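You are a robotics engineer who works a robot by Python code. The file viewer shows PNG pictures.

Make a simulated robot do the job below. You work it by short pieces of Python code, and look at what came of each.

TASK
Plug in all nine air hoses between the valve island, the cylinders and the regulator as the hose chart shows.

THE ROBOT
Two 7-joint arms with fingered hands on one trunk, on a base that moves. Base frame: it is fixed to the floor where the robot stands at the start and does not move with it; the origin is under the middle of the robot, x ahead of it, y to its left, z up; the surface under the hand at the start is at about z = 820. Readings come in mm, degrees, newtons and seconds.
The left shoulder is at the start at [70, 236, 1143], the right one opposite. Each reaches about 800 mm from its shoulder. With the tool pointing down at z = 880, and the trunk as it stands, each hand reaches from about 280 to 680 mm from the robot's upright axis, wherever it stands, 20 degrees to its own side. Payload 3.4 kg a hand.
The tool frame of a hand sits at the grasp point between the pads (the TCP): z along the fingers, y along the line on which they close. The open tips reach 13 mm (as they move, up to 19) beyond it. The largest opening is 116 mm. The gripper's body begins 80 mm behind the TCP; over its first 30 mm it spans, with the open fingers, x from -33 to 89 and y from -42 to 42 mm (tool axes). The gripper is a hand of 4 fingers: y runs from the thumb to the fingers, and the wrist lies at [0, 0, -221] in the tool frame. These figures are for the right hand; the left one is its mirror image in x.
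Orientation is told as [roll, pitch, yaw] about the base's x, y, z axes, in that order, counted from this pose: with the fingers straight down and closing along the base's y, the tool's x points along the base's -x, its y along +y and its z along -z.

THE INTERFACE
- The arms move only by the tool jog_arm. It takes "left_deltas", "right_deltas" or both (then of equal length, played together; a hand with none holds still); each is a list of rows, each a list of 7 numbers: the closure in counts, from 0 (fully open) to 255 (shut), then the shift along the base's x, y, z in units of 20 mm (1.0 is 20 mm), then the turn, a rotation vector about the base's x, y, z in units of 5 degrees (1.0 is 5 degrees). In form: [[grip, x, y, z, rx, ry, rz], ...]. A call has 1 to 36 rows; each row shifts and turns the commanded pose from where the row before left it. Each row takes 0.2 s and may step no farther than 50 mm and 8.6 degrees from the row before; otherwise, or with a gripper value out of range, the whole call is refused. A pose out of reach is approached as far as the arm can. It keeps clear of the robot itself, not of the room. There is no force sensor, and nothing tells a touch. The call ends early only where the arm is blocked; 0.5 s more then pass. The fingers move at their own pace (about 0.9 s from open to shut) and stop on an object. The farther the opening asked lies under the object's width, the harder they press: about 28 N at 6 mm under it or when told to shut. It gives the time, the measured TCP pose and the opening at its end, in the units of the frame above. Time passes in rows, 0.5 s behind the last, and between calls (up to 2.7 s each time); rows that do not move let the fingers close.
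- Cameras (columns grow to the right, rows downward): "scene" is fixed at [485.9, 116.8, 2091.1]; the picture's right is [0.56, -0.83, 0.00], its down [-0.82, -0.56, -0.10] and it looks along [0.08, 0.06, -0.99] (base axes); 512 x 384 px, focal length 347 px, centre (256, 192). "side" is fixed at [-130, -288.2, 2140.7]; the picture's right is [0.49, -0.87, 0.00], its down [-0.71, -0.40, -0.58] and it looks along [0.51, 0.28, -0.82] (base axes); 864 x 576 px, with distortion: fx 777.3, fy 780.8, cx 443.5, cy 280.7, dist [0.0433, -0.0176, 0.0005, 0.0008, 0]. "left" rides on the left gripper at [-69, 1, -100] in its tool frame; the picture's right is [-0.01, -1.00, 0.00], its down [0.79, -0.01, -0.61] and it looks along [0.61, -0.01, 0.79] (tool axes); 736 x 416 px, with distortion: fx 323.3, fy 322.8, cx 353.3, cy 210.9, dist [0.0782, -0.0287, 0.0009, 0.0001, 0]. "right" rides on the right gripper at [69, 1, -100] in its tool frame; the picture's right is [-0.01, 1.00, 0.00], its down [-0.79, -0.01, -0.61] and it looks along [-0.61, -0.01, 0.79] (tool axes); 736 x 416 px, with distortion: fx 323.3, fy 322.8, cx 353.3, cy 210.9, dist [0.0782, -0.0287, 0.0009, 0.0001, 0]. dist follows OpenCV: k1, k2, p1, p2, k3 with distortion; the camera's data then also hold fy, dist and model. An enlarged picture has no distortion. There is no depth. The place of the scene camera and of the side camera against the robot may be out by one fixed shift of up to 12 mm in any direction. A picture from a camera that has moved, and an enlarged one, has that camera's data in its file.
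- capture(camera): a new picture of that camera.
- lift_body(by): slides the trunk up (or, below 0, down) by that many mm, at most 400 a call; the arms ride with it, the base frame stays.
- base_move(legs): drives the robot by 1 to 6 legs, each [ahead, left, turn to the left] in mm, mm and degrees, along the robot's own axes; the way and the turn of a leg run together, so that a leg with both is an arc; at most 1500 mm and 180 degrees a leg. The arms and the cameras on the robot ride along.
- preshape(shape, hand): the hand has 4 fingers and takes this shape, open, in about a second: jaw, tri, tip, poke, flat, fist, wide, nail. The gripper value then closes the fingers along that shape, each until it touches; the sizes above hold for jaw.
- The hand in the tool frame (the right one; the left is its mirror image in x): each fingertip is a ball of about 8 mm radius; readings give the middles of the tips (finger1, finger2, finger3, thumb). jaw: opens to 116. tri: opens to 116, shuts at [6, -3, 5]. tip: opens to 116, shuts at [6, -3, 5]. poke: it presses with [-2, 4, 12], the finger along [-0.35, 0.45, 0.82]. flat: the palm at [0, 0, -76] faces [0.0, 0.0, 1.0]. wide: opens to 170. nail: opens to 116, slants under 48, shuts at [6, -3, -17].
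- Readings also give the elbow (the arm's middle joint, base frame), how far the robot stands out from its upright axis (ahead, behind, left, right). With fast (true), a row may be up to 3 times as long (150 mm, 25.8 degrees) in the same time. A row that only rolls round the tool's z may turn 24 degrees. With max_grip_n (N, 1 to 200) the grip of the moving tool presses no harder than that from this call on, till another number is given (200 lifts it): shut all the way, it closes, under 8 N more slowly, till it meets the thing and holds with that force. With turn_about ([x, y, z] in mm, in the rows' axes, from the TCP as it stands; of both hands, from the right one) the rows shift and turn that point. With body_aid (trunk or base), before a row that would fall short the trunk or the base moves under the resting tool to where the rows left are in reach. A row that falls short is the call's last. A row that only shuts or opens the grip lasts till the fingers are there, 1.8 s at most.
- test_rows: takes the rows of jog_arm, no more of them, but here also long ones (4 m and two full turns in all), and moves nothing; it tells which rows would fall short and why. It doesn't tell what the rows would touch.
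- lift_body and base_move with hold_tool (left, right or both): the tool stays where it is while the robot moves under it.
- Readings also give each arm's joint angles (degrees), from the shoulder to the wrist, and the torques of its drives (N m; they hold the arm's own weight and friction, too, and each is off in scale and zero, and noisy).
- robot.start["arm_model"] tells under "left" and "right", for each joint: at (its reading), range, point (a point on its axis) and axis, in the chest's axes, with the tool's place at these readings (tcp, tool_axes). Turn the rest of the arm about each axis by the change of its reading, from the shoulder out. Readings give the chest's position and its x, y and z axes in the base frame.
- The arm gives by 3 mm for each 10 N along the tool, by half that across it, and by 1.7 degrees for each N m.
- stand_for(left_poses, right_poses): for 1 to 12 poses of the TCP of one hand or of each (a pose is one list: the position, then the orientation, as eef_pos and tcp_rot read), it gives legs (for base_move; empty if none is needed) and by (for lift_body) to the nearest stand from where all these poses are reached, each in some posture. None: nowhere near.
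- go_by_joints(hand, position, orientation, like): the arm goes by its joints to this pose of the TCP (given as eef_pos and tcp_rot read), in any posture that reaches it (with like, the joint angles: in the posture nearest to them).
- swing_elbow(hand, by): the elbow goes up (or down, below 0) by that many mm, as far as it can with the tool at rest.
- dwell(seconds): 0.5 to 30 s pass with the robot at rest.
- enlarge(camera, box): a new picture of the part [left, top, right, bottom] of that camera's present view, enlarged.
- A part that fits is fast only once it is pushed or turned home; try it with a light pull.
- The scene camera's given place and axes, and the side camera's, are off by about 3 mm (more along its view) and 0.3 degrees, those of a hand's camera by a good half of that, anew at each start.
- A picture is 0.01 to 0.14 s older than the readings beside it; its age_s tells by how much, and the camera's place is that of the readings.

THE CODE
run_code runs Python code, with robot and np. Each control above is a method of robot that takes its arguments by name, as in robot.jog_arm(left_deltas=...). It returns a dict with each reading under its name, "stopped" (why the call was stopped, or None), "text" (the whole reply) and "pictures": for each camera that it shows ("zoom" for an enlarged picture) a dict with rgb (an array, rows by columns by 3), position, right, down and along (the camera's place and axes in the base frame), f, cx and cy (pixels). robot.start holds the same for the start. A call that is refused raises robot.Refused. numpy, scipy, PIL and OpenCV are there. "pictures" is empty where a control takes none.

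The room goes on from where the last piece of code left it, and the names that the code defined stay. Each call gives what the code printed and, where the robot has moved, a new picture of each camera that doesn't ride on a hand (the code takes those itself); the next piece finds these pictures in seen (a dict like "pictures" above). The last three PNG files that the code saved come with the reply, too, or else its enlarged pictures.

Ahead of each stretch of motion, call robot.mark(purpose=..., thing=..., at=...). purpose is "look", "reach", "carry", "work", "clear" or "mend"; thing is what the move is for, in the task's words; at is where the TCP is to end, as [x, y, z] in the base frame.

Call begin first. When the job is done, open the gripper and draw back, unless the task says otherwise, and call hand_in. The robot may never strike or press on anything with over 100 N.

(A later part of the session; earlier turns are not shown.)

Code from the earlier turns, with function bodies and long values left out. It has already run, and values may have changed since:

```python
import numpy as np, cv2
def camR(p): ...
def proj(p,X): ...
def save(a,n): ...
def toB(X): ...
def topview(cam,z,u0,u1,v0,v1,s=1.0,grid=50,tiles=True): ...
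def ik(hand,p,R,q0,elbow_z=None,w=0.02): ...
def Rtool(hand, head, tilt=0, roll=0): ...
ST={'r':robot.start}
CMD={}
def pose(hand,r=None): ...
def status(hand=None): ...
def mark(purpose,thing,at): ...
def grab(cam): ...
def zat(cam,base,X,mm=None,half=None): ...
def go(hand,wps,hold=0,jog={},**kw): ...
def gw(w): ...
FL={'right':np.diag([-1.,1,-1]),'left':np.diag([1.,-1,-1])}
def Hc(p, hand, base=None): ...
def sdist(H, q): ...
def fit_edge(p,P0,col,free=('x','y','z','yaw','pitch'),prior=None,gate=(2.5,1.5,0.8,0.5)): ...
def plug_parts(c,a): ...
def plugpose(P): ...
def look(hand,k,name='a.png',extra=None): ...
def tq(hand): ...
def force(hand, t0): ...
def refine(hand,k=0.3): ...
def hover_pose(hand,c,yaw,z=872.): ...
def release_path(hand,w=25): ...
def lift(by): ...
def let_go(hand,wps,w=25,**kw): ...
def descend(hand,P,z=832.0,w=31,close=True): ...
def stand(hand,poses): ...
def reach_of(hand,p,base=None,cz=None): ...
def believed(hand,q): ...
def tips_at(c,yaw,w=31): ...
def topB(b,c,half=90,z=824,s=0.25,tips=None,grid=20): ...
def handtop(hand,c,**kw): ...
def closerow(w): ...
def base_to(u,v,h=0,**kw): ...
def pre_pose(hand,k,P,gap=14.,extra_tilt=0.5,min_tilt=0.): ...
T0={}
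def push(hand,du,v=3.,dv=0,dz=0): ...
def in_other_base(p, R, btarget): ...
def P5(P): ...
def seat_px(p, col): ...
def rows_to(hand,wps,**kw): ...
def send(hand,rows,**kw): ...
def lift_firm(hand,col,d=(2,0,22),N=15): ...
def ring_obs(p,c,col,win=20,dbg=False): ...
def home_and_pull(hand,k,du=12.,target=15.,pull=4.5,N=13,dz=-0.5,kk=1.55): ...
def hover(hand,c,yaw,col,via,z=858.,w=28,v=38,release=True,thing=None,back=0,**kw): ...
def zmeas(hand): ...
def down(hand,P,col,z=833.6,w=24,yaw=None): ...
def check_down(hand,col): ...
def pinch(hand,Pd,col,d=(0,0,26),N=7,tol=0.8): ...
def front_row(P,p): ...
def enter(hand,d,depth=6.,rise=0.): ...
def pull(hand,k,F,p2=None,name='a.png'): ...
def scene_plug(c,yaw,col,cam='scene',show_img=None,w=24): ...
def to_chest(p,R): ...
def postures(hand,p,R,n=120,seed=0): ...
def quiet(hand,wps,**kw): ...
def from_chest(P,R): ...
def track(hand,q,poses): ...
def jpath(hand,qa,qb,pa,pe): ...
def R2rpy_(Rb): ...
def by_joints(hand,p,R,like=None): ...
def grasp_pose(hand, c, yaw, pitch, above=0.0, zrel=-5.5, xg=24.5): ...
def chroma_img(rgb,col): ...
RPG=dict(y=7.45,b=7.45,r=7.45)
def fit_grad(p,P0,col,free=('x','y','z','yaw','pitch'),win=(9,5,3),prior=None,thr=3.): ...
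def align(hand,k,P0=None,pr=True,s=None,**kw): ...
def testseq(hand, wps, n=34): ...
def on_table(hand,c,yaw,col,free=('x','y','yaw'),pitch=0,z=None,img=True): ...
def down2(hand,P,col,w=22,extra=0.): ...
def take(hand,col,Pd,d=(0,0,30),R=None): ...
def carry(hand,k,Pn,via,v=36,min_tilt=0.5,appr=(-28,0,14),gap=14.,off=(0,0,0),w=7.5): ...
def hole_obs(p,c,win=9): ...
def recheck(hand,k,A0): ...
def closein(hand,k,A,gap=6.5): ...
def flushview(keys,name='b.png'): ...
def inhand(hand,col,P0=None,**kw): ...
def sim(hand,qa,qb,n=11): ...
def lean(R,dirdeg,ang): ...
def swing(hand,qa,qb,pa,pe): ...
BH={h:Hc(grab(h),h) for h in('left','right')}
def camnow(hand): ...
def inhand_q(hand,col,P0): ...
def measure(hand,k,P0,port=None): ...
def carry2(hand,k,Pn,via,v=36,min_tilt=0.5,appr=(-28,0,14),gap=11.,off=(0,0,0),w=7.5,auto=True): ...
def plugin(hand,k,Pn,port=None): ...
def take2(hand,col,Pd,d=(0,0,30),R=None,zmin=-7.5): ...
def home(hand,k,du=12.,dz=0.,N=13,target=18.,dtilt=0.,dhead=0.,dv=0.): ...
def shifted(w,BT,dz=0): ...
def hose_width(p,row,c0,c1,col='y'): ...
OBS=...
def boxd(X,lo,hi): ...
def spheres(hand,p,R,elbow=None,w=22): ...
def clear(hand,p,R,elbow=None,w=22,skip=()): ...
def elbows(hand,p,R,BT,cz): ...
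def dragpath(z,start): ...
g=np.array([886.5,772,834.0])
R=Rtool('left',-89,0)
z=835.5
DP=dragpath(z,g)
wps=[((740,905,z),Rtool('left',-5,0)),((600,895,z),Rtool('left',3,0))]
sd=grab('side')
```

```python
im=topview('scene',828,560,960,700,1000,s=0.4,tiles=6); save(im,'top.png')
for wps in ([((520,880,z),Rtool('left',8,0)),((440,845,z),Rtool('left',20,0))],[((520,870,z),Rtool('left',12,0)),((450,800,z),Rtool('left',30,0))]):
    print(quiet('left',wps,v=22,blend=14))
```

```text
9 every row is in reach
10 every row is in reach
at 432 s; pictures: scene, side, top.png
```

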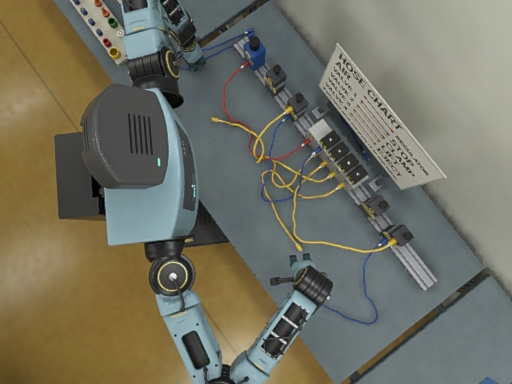

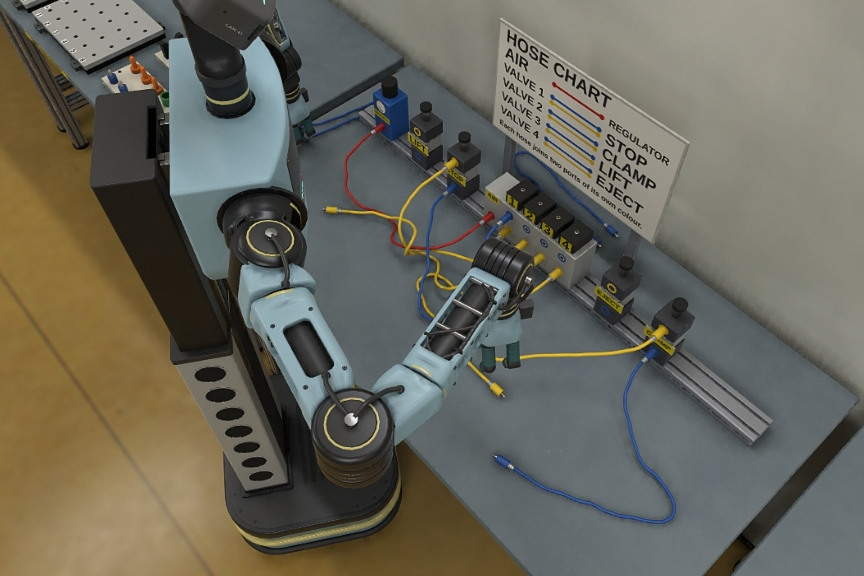

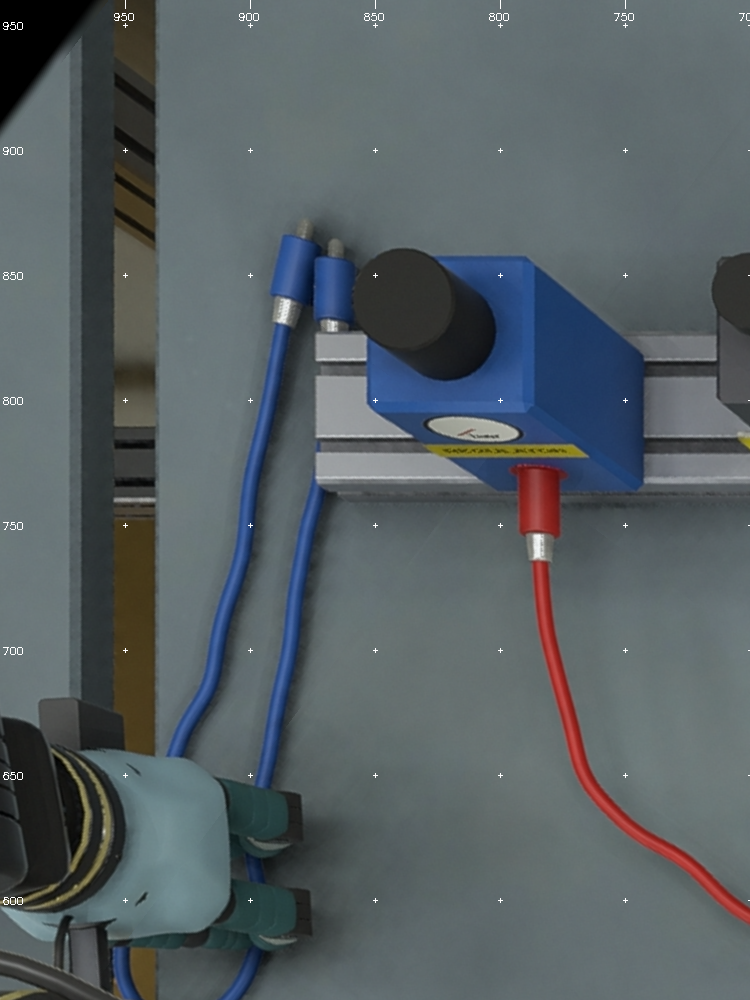

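```python
wps=[((520,872,z),Rtool('left',10,0)),((415,828,z),Rtool('left',18,0))]
t=quiet('left',wps,v=20,w=4,blend=14); print(t)
if 'every row' in t:
    mark('carry','blue hose',wps[-1][0]); go('left',wps,v=20,w=4,blend=14); status('left'); print(ST['r']['left_fingertips'])
    save(grab('left')['rgb'],'a.png'); im=topview('scene',828,500,800,640,960,s=0.4,tiles=6); save(im,'top.png')
```

```text
11 every row is in reach
t 434.4 stopped None base [265.1 534.7 -30.4] chest z 1311.5
left [419.  829.8 837.8] head,tilt,roll [17.7  0.2  0.1] w 0.2 err [4.  1.8 2.3] q [28, 92, -138, 133, -28, -46, 68] elbow [ 576.  945. 1291.]
[[-19.0, 6.6, 5.6], [19.3, 6.6, 5.9], [19.3, -4.9, 5.1], [-15.5, -2.2, 4.7]]
at 434 s; pictures: scene, side, a.png, top.png
```

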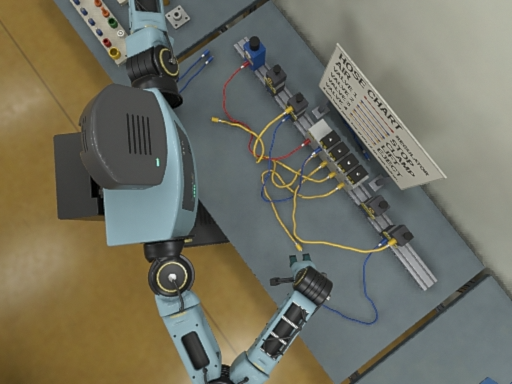

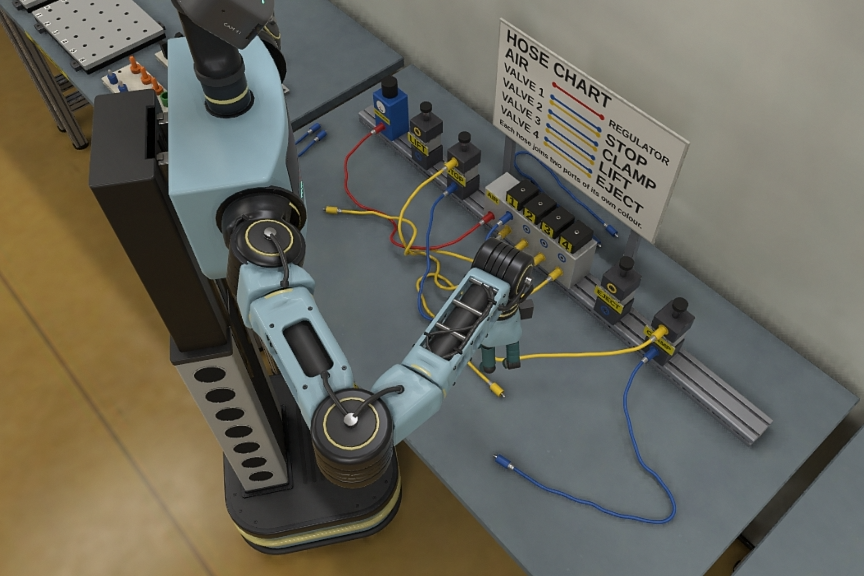

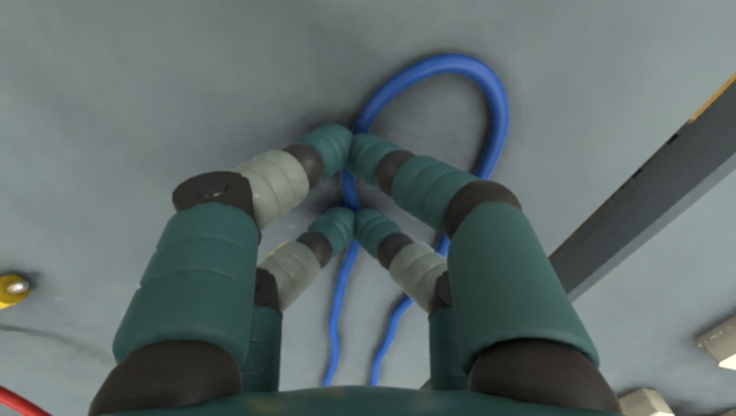

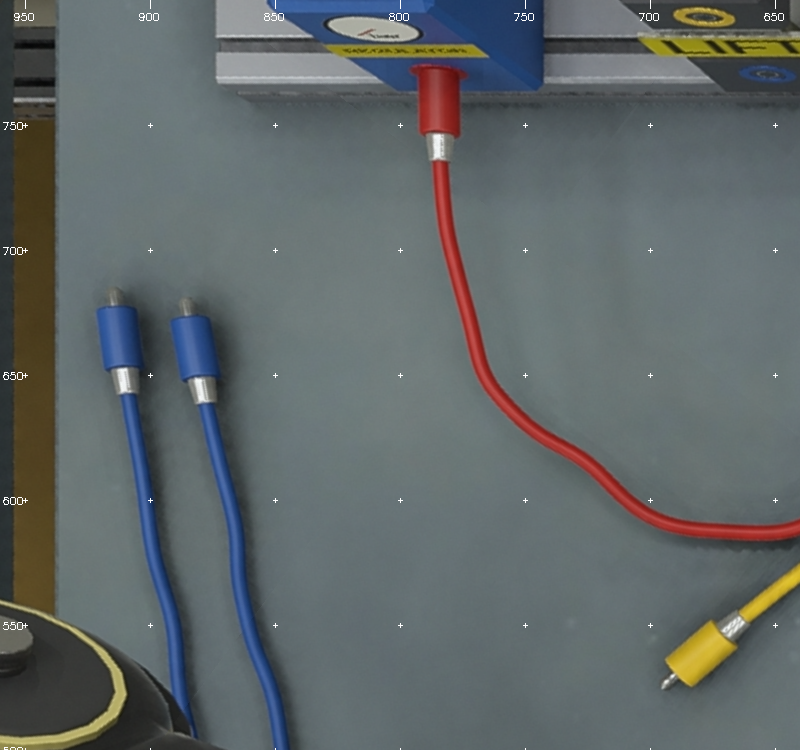

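```python
TILT=-1.8; Pa=dict(x=661,y=882,yaw=9)
g,R=hover_pose('left',[Pa['x'],Pa['y']],Pa['yaw'],860.); p0,Rc=CMD['left']
pp,pR=pre_pose('left','b3',dict(x=24,y=0,z=-5,yaw=0,pitch=2))
w1=[(p0+[4,2,22],Rc),((520,860,885),Rtool('left',12,0)),(g+[-8,0,10],R),(g,R)]
viaB=[((640,800,935),Rtool('left',-10,0)),((630,560,1010),Rtool('left',-35,0)),((635,340,1000),Rtool('left',-25,0))]
t=testseq('left',w1+[(g-[0,0,27],R),(g+[0,0,5],R)]+viaB+[(pp+[-28,5,14],pR),(pp,pR),(pp+[26,0,0],pR)]); print(t)
print(quiet('left',w1,v=34,blend=12))
```

```text
25 left hand would fall short: row 12, 13, 14, 15 (row 12: joint 4 at its end (1 is at the shoulder); short by 29.0 mm and 3.0 degrees; another posture of the arm reaches the last pose; with body_aid the robot looks for a place from which the rows are in reach)
9 every row is in reach
at 434 s; pictures: scene, side
```

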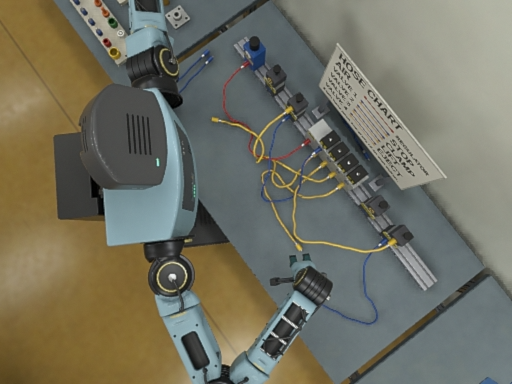

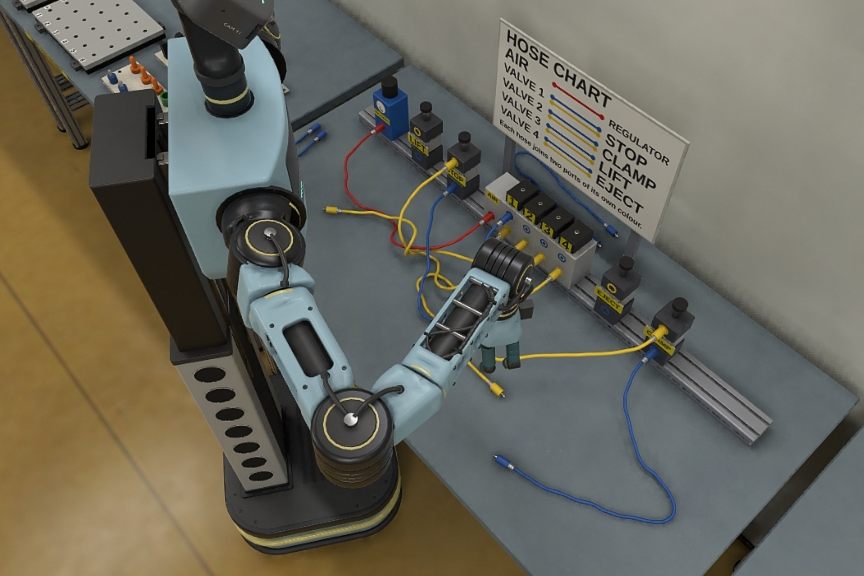

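```python
viaB=[((645,790,905),Rtool('left',-8,0)),((645,690,925),Rtool('left',-20,0)),((630,560,980),Rtool('left',-35,0)),((635,350,995),Rtool('left',-25,0))]
t=testseq('left',w1+[(g-[0,0,27],R),(g+[0,0,5],R)]+viaB+[(pp+[-28,5,14],pR),(pp,pR),(pp+[26,0,0],pR)]); print(t)
if 'every row' in t:
    mark('reach','blue hose plug',g); let_go('left',[(a,b,gw(22)) for a,b in w1],w=22,v=34,blend=12); status('left'); print(refine('left',0.6))
    RPG['b']=7.41; P=on_table('left',[Pa['x'],Pa['y']],Pa['yaw'],'b')
```

```text
24 left hand would fall short: row 18, 19, 20, 21, 22, 23 (row 18: joint 1, 2 at its end (1 is at the shoulder); short by 45.0 mm and 2.0 degrees; another posture of the arm reaches the last pose; with body_aid the robot looks for a place from which the rows are in reach)
at 434 s; pictures: scene, side
```

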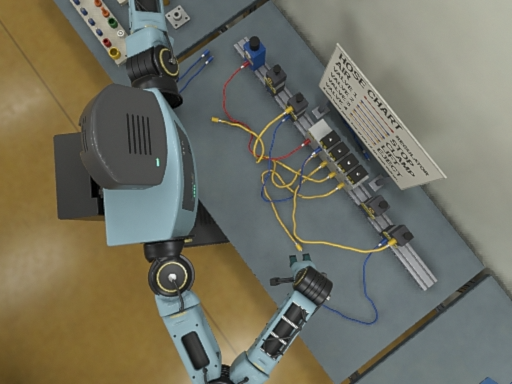

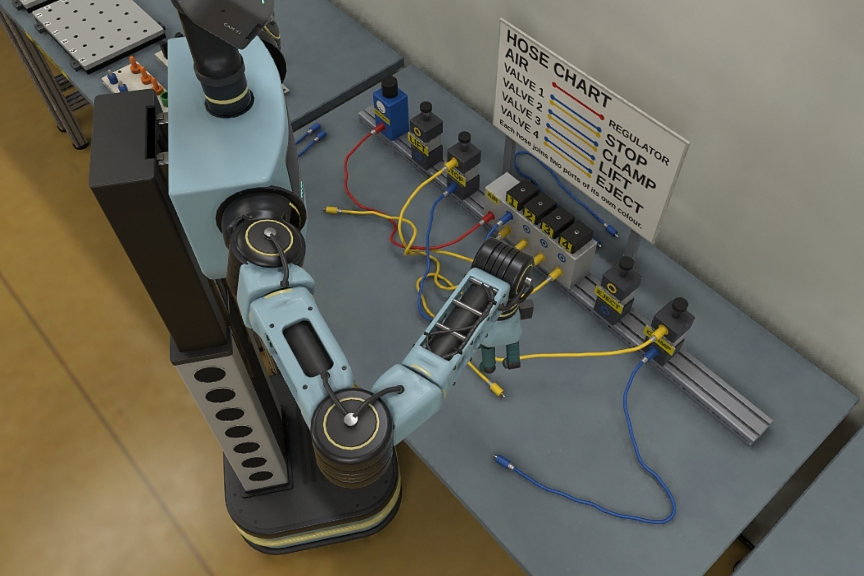

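```python
seq=w1[1:]+[(g-[0,0,27],R),(g+[0,0,5],R)]+viaB+[(pp+[-28,5,14],pR),(pp,pR),(pp+[26,0,0],pR)]
for BT in((185,460,-30),(200,450,-25),(190,430,-20),(215,450,-30)):
    print(BT,reach_of('left',pp+[24,0,0],BT),testseq('left',[w1[0]]+shifted(seq[1:],BT)))
S=postures('left',g,R,n=100); S=S[(S[:,5]<0)&(S[:,2]<0)]; S=S[np.argsort(S[:,0])]
for s in S: print(s[:7].round(0),from_chest(s[7:],np.eye(3))[0].round(0))
```

```text
(185, 460, -30) 542 26 left hand would fall short: row 22, 23, 24, 25, 26 (row 22: joint 1, 2 at its end (1 is at the shoulder); short by 37.0 mm and 3.0 degrees; another posture of the arm reaches the last pose; with body_aid the robot looks for a place from which the rows are in reach)
(200, 450, -25) 545 26 left hand would fall short: row 21, 22, 23, 24, 25, 26 (row 21: joint 1, 2 at its end (1 is at the shoulder); short by 23.0 mm and 1.0 degrees; another posture of the arm reaches the last pose; with body_aid the robot looks for a place from which the rows are in reach)
(190, 430, -20) 559 27 every row is in reach
(215, 450, -30) 515 26 every row is in reach
[-41. 119. -47. 117. -14.  -4.  73.] [ 652.  872. 1386.]
[-41. 119. -47. 117. -10.  -4.  69.] [ 651.  873. 1386.]
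[-35. 117. -51. 117.  30.  -5.  26.] [ 639.  886. 1386.]
[-32. 116. -52. 117.  40.  -6.  15.] [ 636.  890. 1386.]
[-32. 116. -52. 117.  41.  -6.  14.] [ 635.  891. 1386.]
[-27. 114. -56. 117.  54.  -8.  -1.] [ 626.  899. 1385.]
[-26. 114. -57. 117.  56.  -8.  -3.] [ 624.  901. 1385.]
[-25. 114. -57. 117.  57.  -8.  -5.] [ 623.  903. 1384.]
[-17. 112. -63. 117.  64. -11. -14.] [ 611.  913. 1382.]
[ 13. 109. -85. 117.  71. -20. -28.] [ 573.  941. 1371.]
[  76.  118. -131.  117.   68.  -42.  -44.] [ 480.  976. 1320.]
[  80.  120. -133.  117.   67.  -44.  -45.] [ 470.  978. 1312.]
[  93.  127. -139.  117.   64.  -53.  -50.] [ 435.  977. 1281.]
[ 116.  147. -141.  117.   53.  -73.  -64.] [ 368.  940. 1197.]
at 434 s; pictures: scene, side
```

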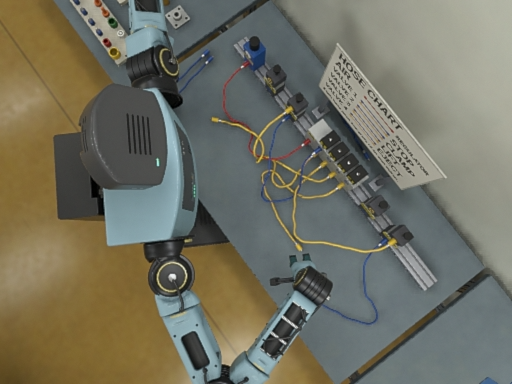

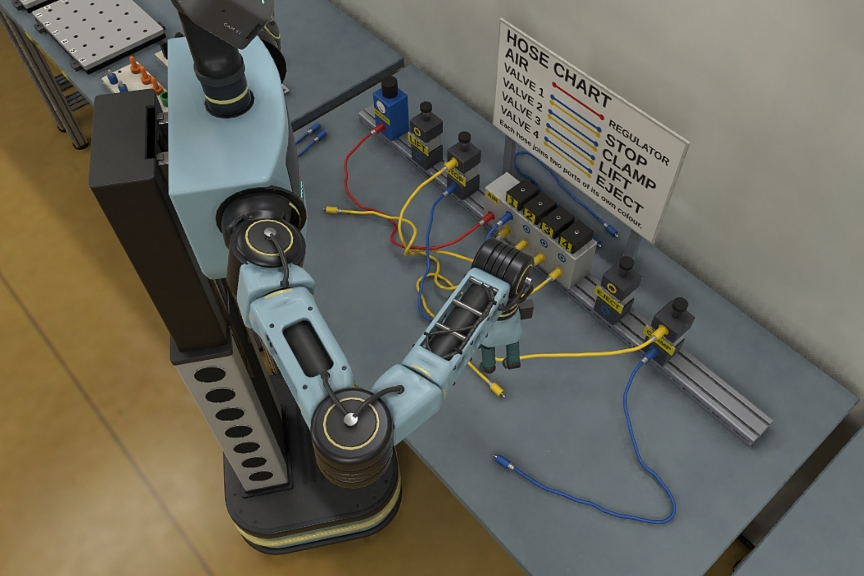

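```python
qa,e=track('left',np.array(ST['r']['left_joint angles']),[(p0+[8,3,35],Rc)])[-1]
pe=g+[-6,0,28]; qb,e=ik('left',*to_chest(pe,R),np.array([80,120,-133,119,67,-46,-45.])); print(qa.round(0),qb.round(0),jpath('left',qa,qb,p0+[8,3,35],pe),swing('left',qa,qb,p0+[8,3,35],pe))
sim('left',qa,qb,6)
```

```text
[  26.  102. -134.  139.  -27.  -41.   61.] [  78.  126. -127.  123.   68.  -49.  -48.] [ 63.  16. 859.] maxU 631 at z 888, minV 831, minz 859 dev 53
0.0 [423. 831. 870.] tool z [ 0.  0. -1.] wrist [ 423.  831. 1091.] elbow [ 556.  955. 1337.]
0.2 [484. 873. 860.] tool z [ 0.06  0.16 -0.99] wrist [ 471.  837. 1077.] elbow [ 540.  960. 1348.]
0.4 [532. 902. 860.] tool z [ 0.06  0.26 -0.96] wrist [ 519.  844. 1073.] elbow [ 519.  966. 1353.]
0.6 [568. 914. 866.] tool z [ 0.02  0.27 -0.96] wrist [ 564.  853. 1079.] elbow [ 495.  972. 1351.]
0.8 [598. 905. 874.] tool z [-0.03  0.18 -0.98] wrist [ 605.  865. 1091.] elbow [ 470.  976. 1341.]
1.0 [631. 878. 888.] tool z [-0.03 -0.   -1.  ] wrist [ 638.  879. 1109.] elbow [ 445.  978. 1324.]
at 434 s; pictures: none, as the robot has not moved
```

```python
mark('reach','blue hose plug',g); let_go('left',[(p0+[8,3,45],Rc,gw(22))],w=22,v=22,ease=False)
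by_joints('left',g+[-3,0,12],R,qb)
RPG['b']=7.41; P=on_table('left',[Pa['x'],Pa['y']],Pa['yaw'],'b')
print(testseq('left',[(g-[0,0,27],R),(g+[0,0,5],R)]+viaB+[(pp+[-28,5,14],pR),(pp,pR),(pp+[26,0,0],pR)]))
```

```text
t 438.6 stopped None base [265.1 534.8 -30.4] chest z 1309.0
left [633.6 879.5 872.3] head,tilt,roll [ 9.1 -2.   0. ] w 22.7 err [0. 0. 0.] q [73, 120, -127, 120, 69, -43, -45] elbow [ 471.  975. 1329.]
plug {'x': 659.27, 'y': 879.12, 'z': 828.0, 'yaw': 11.01, 'pitch': 0.0, 'rms': 0.14, 'n': 327.0} 
free {'x': 657.73, 'y': 878.93, 'z': 830.22, 'yaw': 10.85, 'pitch': -0.64, 'rms': 0.04, 'n': 351.0}
19 every row is in reach
at 439 s; pictures: scene, side, a.png
```

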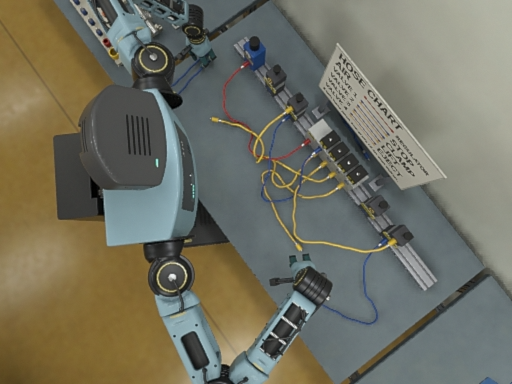

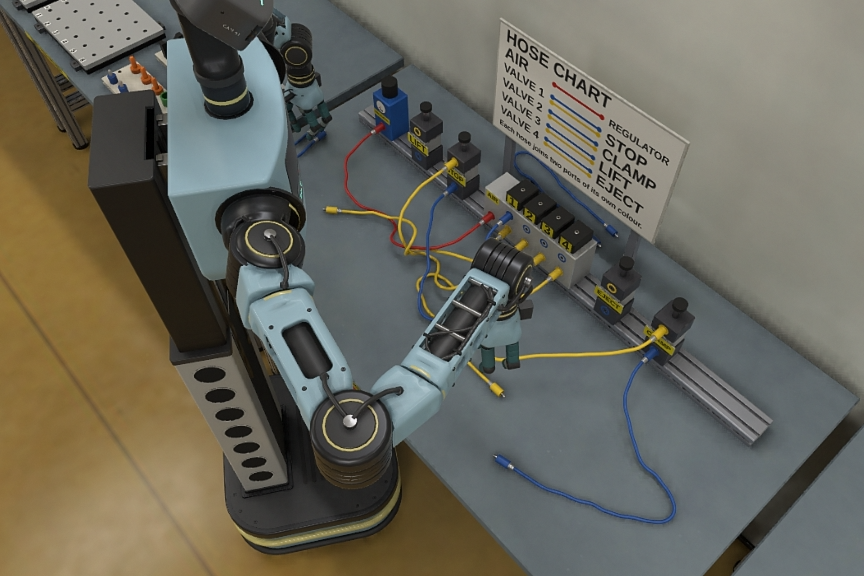

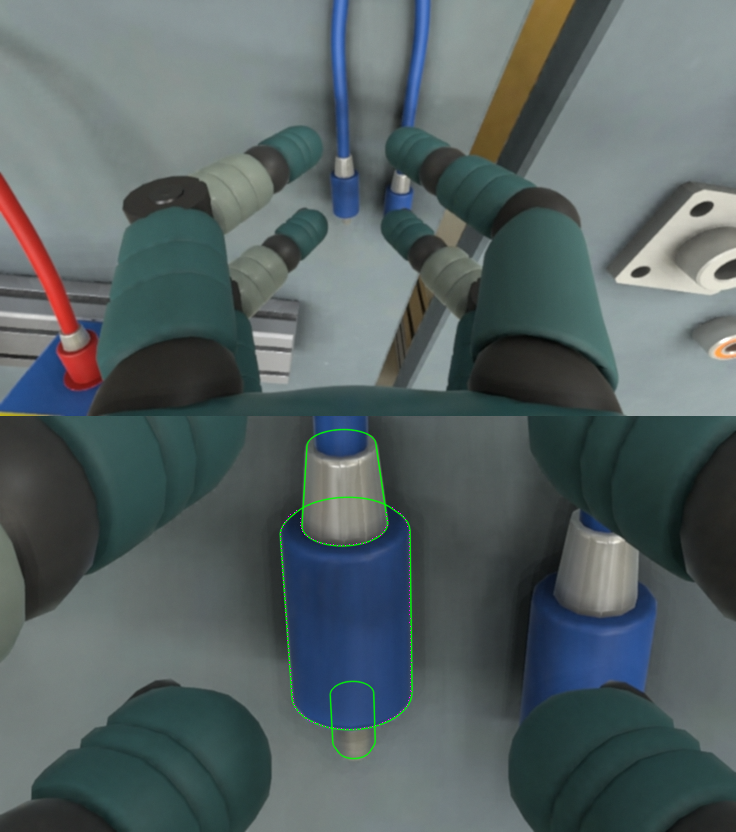

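```python
g,R=hover_pose('left',[P['x'],P['y']],P['yaw'],833.3); n=np.array([-np.sin(np.radians(P['yaw'])),np.cos(np.radians(P['yaw'])),0]); T0['left']=tq('left')
rows=rows_to('left',[(g-n*9.5+[0,0,20],R,gw(34)),(g-n*9.5+[0,0,7],R)],v=10,ease=False,blend=2)
rows+=rows_to('left',[(g+n*3.5+[0,0,6],R),(g+n*0.5+[0,0,0],R,gw(22))],v=6,ease=False,blend=1)
send('left',rows); Pd=check_down('left','b'); status('left')
```

```text
down {'x': 23.03, 'y': -0.07, 'z': -2.98, 'yaw': -0.13, 'pitch': 0.7, 'rms': 0.06, 'n': 290.0} z 833.8 F [-0.3  0.6  3.7]
t 440.8 stopped None base [265.1 534.8 -30.4] chest z 1312.9
left [635.8 873.6 833.8] head,tilt,roll [10.9 -1.6  0. ] w 20.2 err [ 0.7 -1.3  0.5] q [61, 107, -126, 114, 65, -30, -31] elbow [ 534.  963. 1327.]
at 441 s; pictures: scene, side, a.png
```

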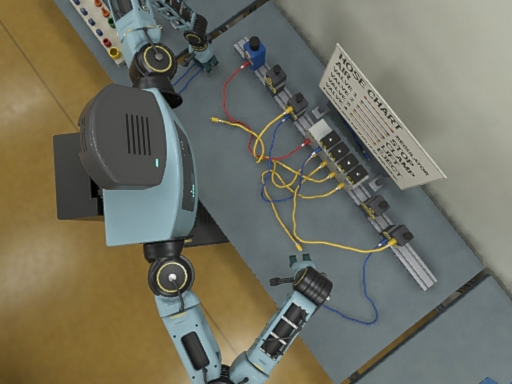

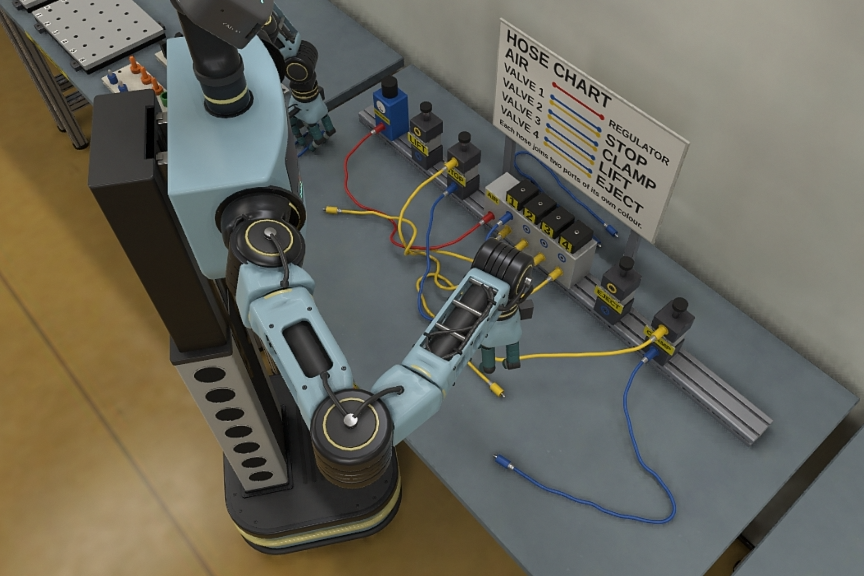

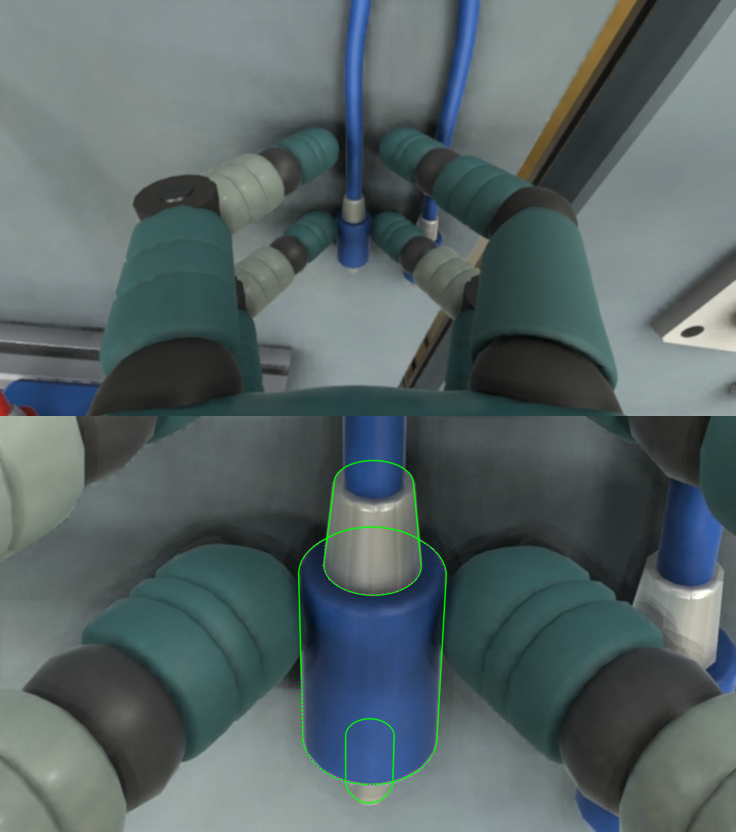

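```python
def inhand_q(hand,col,P0):
    RPG['b']=7.46 if hand=='left' else 7.5
    p=Hc(zat(hand,BH[hand],np.array([23.,0,-7]),mm=40),hand)
    try:
        P,qq=fit_grad(p,P5(P0),col)
        if P['n']<170 or P['rms']>0.15:
            Pe,_=fit_edge(p,P5(P0),col); P2,q2=fit_grad(p,P5(Pe),col)
            if P2['n']/(0.1+P2['rms'])>P['n']/(0.1+P['rms']): P,qq=P2,q2
    except Exception as e: return dict(P5(P0),rms=9,n=0),p,None
    return P,p,qq
g0,R0b=CMD['left']
t=testseq('left',[(g0+[0,0,8],R0b),(g0+[0,-6,30],R0b)]+viaB+[(pp+[-28,5,14],pR),(pp,pR),(pp+[26,0,0],pR)]); print(t)
if 'every row' in t:
    Pn=take2('left','b',Pd,d=(0,-6,30))
    if Pn:
        pp,pR=pre_pose('left','b3',Pn,min_tilt=0,gap=11); t=testseq('left',viaB+[(pp+[-28,5,14],pR),(pp,pR),(pp+[24,0,0],pR)]); print(t)
        if 'every row' in t: A=carry2('left','b3',Pn,viaB,v=32,min_tilt=0,appr=(-28,5,16))
```

```text
18 every row is in reach
closed [[-19.3, 7.9, 5.7], [19.1, 13.5, 4.4], [19.1, -13.8, 4.0], [-18.6, -8.6, 6.3]]
lifted {'x': 23.56, 'y': 0.16, 'z': -4.66, 'yaw': 0.4, 'pitch': 3.16, 'rms': 0.08, 'n': 263.0}
17 every row is in reach
t 449.3 stopped None base [265.1 534.8 -30.4] chest z 1312.2
left [697.3 253.6 932.1] head,tilt,roll [-0.8  0.3 -0. ] w 0.1 err [-1.7 -2.4  1.1] q [70, 1, -90, 57, 73, -79, -3] elbow [ 658.  550. 1220.]
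plug {'x': 23.84, 'y': 0.16, 'z': -5.92, 'yaw': 0.71, 'pitch': 1.02, 'rms': 0.07, 'n': 251.0} axis [-0.3  1.2]
port [753.7 253.9 927.3] scales [1.0, np.float64(0.997), np.float64(0.99)] d [11.66  0.71  0.7 ] t 449.3
t 451.0 stopped None base [265.1 534.7 -30.4] chest z 1310.4
left [712.9 252.3 932.8] head,tilt,roll [-0.4  0.2  0.1] w 0.1 err [-4.2 -4.4  1. ] q [71, 0, -89, 52, 74, -79, -6] elbow [ 655.  546. 1220.]
[[-19.3, 7.9, 5.7], [18.8, 12.2, 4.7], [19.4, -12.8, 5.4], [-18.6, -7.0, 5.5]] F [ 6.9 -0.6 -1.2]
at 451 s; pictures: scene, side, a.png
```

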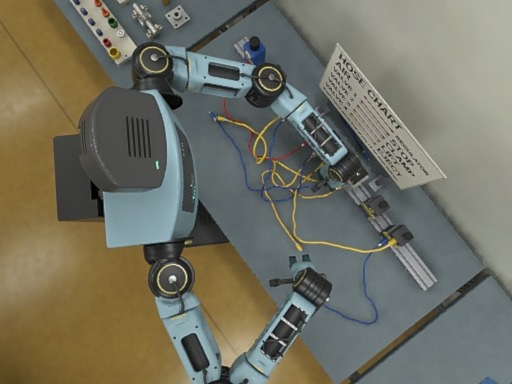

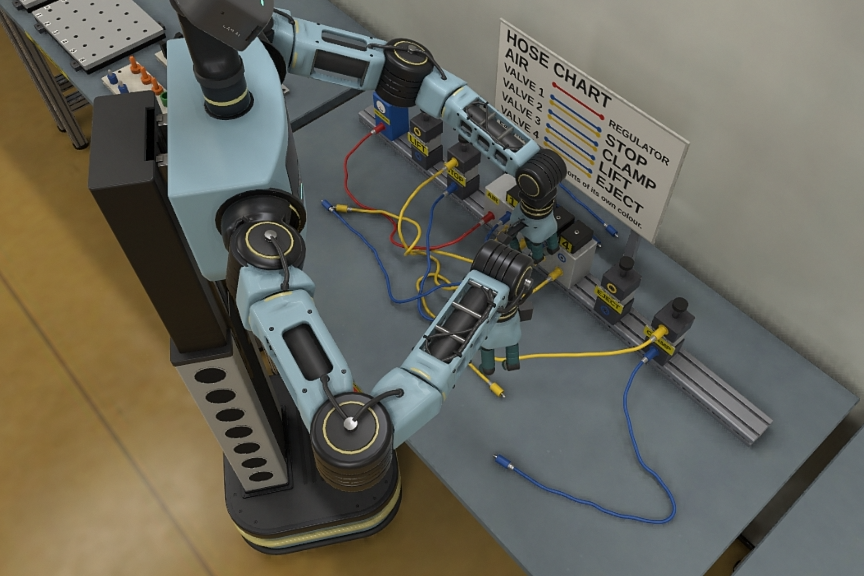

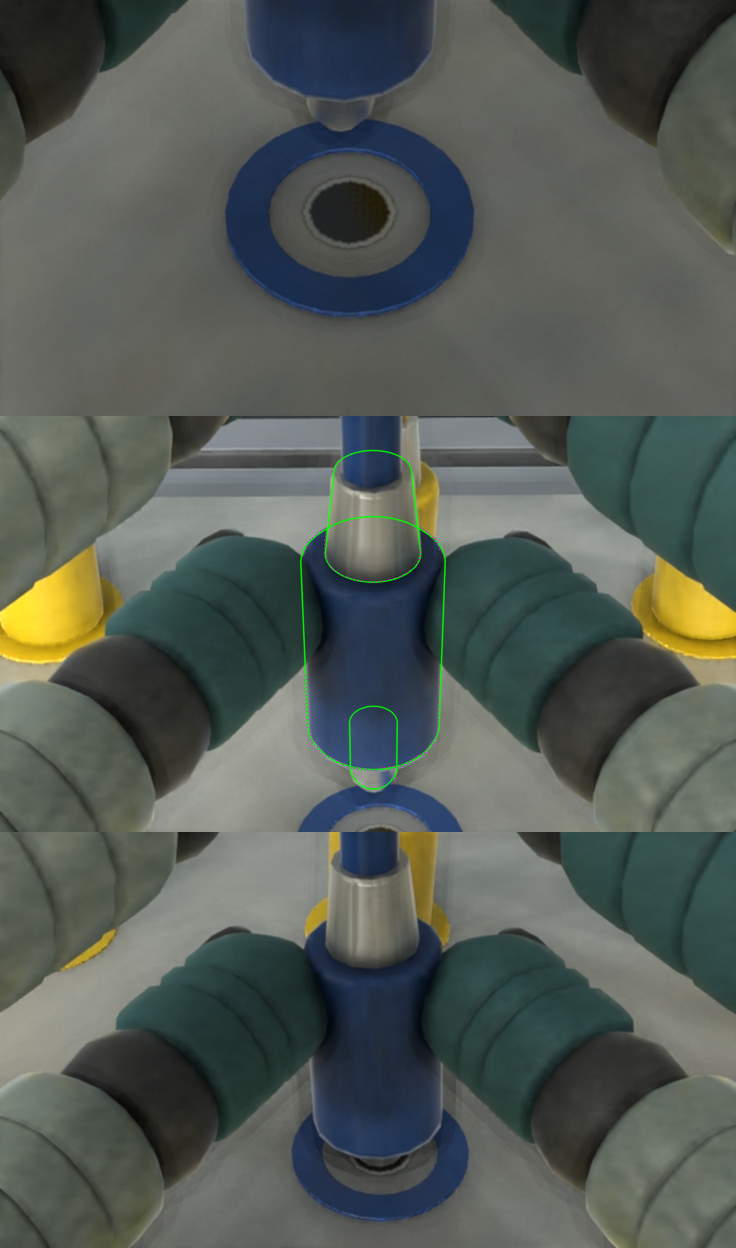

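```python
F,p2=home('left','b3',du=13.,dz=-0.3,dv=3.,N=14,target=17)
```

```text
home F [19.1  1.1 -2. ] [721.2 254.1 933.5] [-0.7 -0.2 -0.1]
at 452 s; pictures: scene, side, a.png
```

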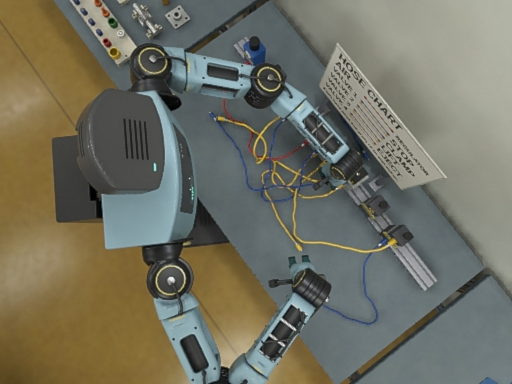

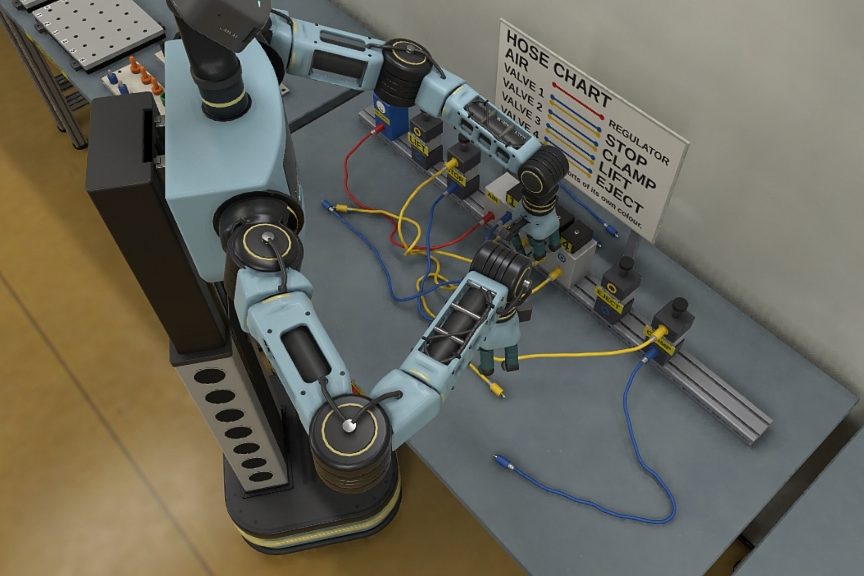

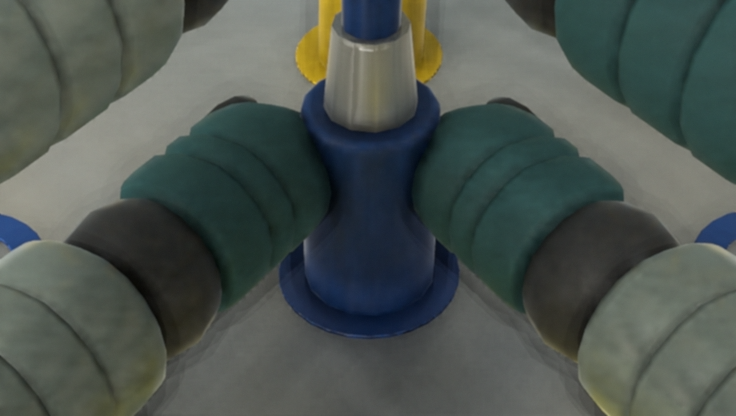

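```python
F=push('left',-11.5,v=5,dv=-3.5)
if F[0]>-2: F=push('left',-(F[0]+3.5)/1.6,v=5,dv=-0.7)
look('left','b3 pull',extra=p2['rgb'])
im=topview('scene',828,430,680,480,780,s=0.3,tiles=6); save(im,'top.png')
sd=grab('side'); save(zat('side',sd,np.array([550,640,840.]),half=72)['rgb'],'b.png')
```

```text
push -11.5 F [ 3.6 -2.  -6.2] tcp [720.1 253.9 930.9] None
push -4.437499999999999 F [-6.5 -0.8 -2. ] tcp [716.9 253.2 932.5] None
at 454 s; pictures: scene, side, a.png, top.png, b.png
```

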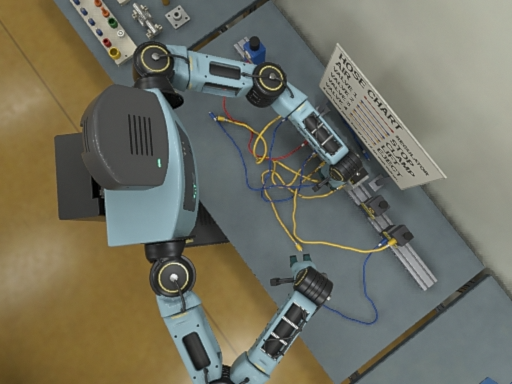

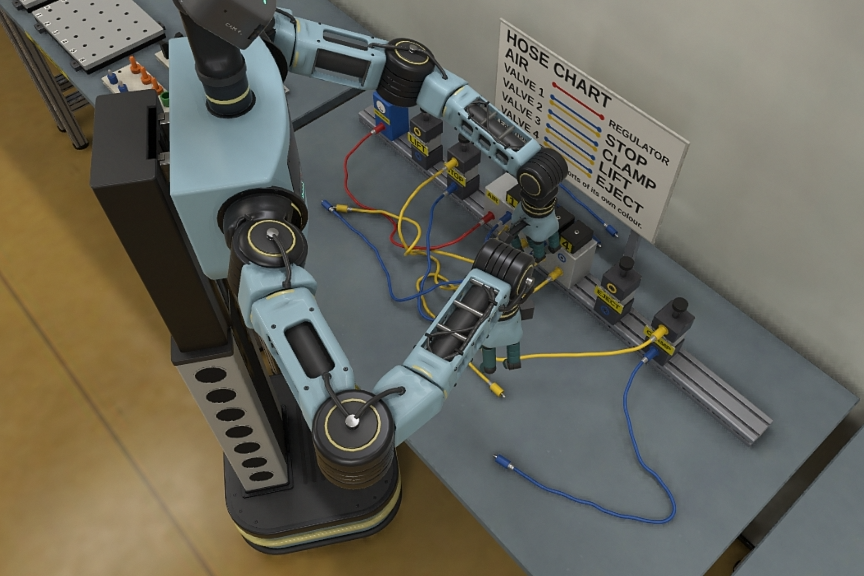

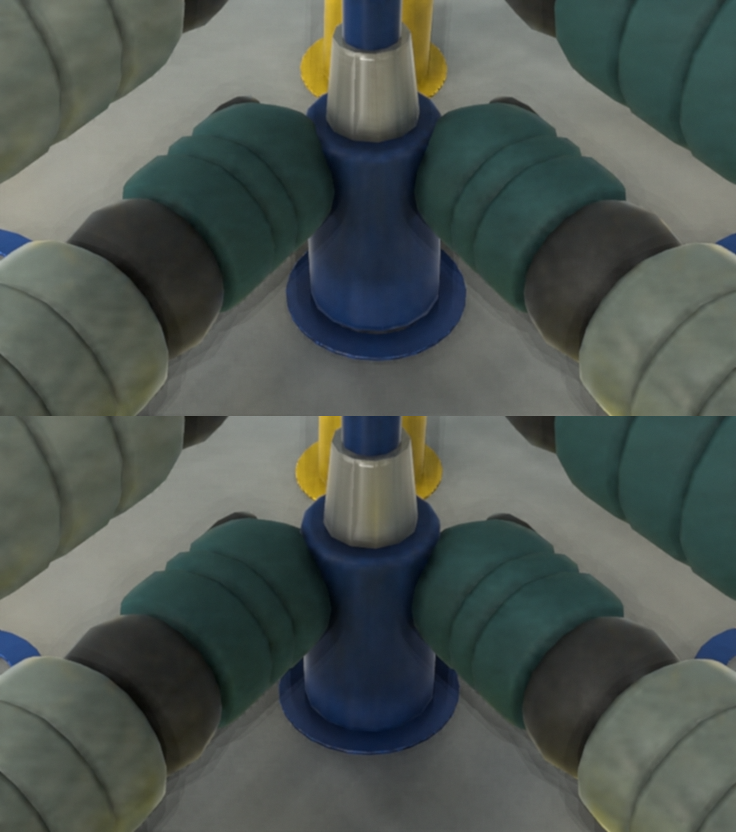

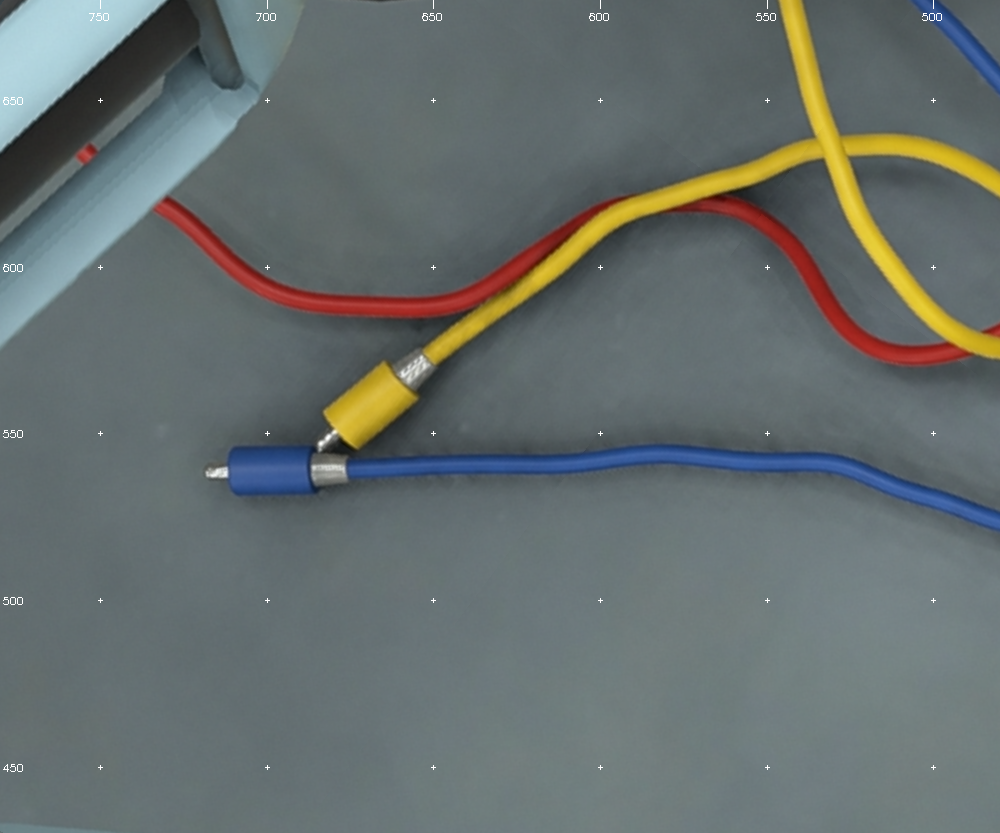

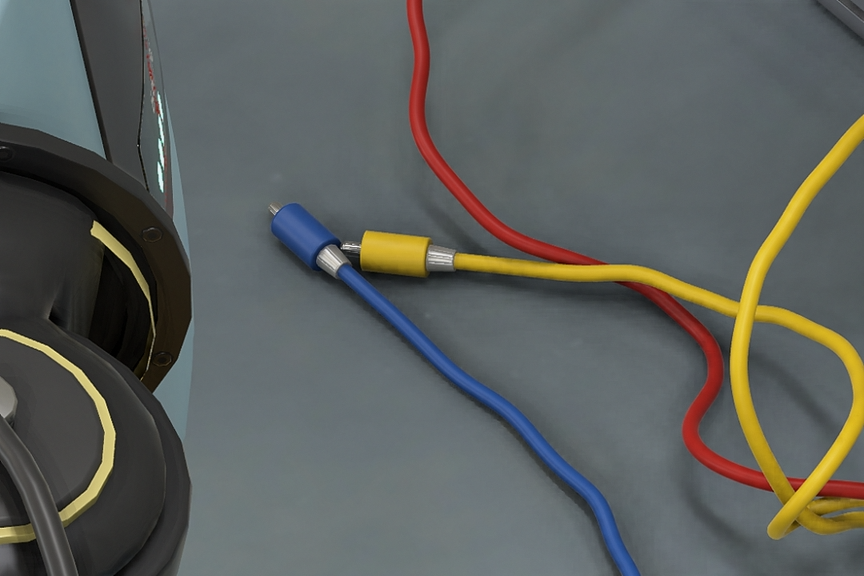

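```python
F=push('left',15.,v=4,dv=4.0,dz=0.3); p2,_=look('left','b3 home2')
F=push('left',-11.5,v=5,dv=-2.5,dz=1.0); look('left','b3 eased',extra=p2['rgb'])
```

```text
push 15.0 F [17.2  0.8 -2.6] tcp [719.6 253.  933.8] None
push -11.5 F [ 2.9  1.9 -4. ] tcp [718.6 255.  933.8] None
at 456 s; pictures: scene, side, a.png
```

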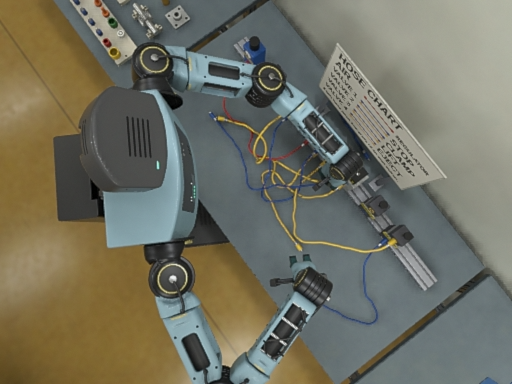

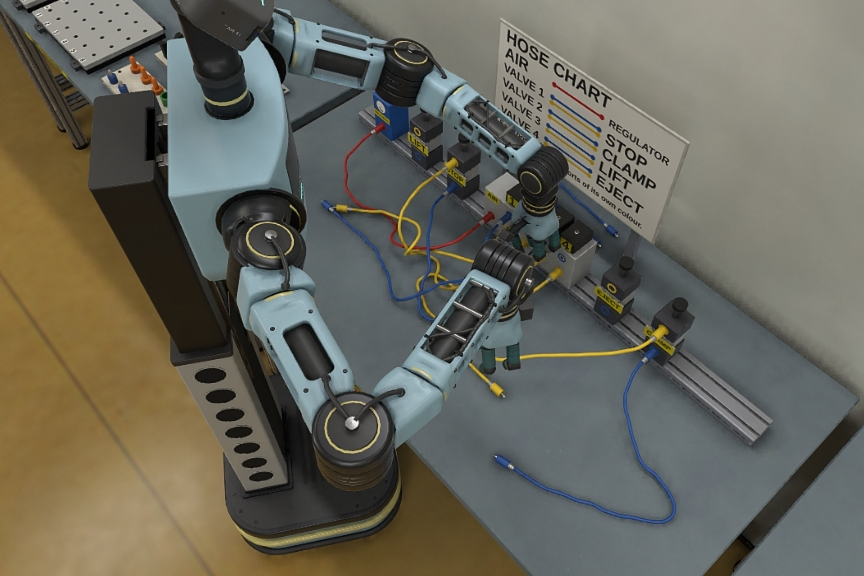

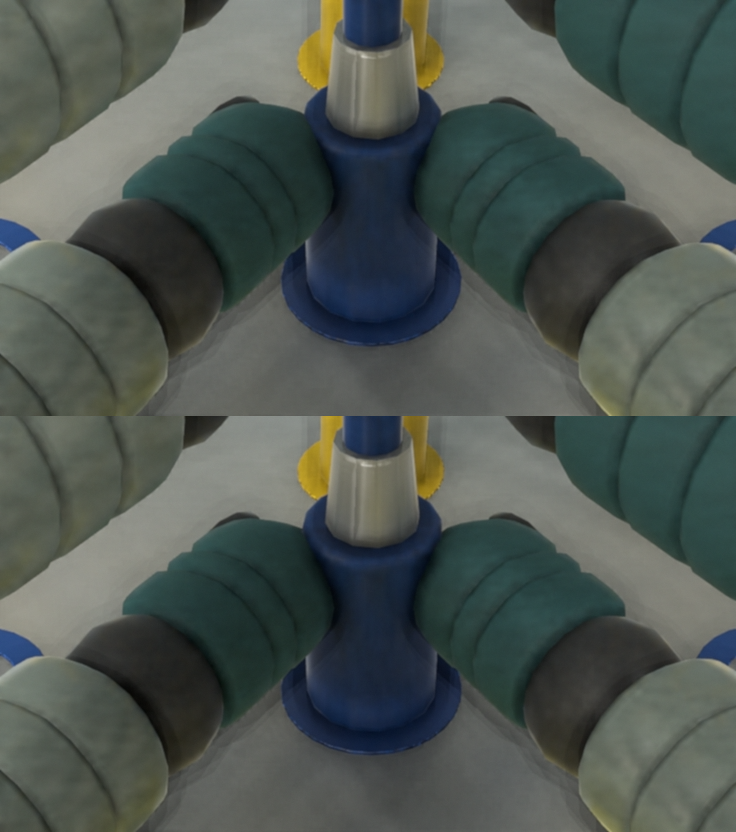

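```python
def overlay(cam,hand,half):
    base=grab(cam); p,R=pose(hand); W=p+(R@FL[hand])@[0,0,130]; pz=zat(cam,base,W,half=half); im=pz['rgb'].copy()
    X,r=spheres(hand,p,R,toB(ST['r'][hand+'_elbow']),w=max(0,ST['r'][hand+'_width']))
    for x,rr in zip(X,r):
        u=proj(pz,x); s=pz['f']/((x-pz['position'])@camR(pz)[2]); cv2.circle(im,(int(u[0]),int(u[1])),int(rr*s),(0,255,0),1)
    return im,pz
im1,_=overlay('side','right',150); im2,_=overlay('side','left',150); im3,_=overlay('scene','right',75)
save(im1,'a.png'); save(im2,'b.png')
sd=grab('side'); pz=zat('side',sd,np.array([850,520,1000.]),half=190); im=pz['rgb'].copy()
for k,(lo,hi) in OBS.items():
    if k=='wall': lo,hi=[992,200,820.5],[992,940,820.5]
    C=np.array([[a,b,c] for a in(lo[0],hi[0]) for b in(lo[1],hi[1]) for c in(lo[2],hi[2])],float); u=proj(pz,C).astype(int)
    for i in range(8):
        for j in(1,2,4):
            if not i&j: cv2.line(im,tuple(u[i]),tuple(u[i+j]),(0,255,0),1)
save(im,'c.png')
```

```text
at 456 s; pictures: a.png, b.png, c.png
```

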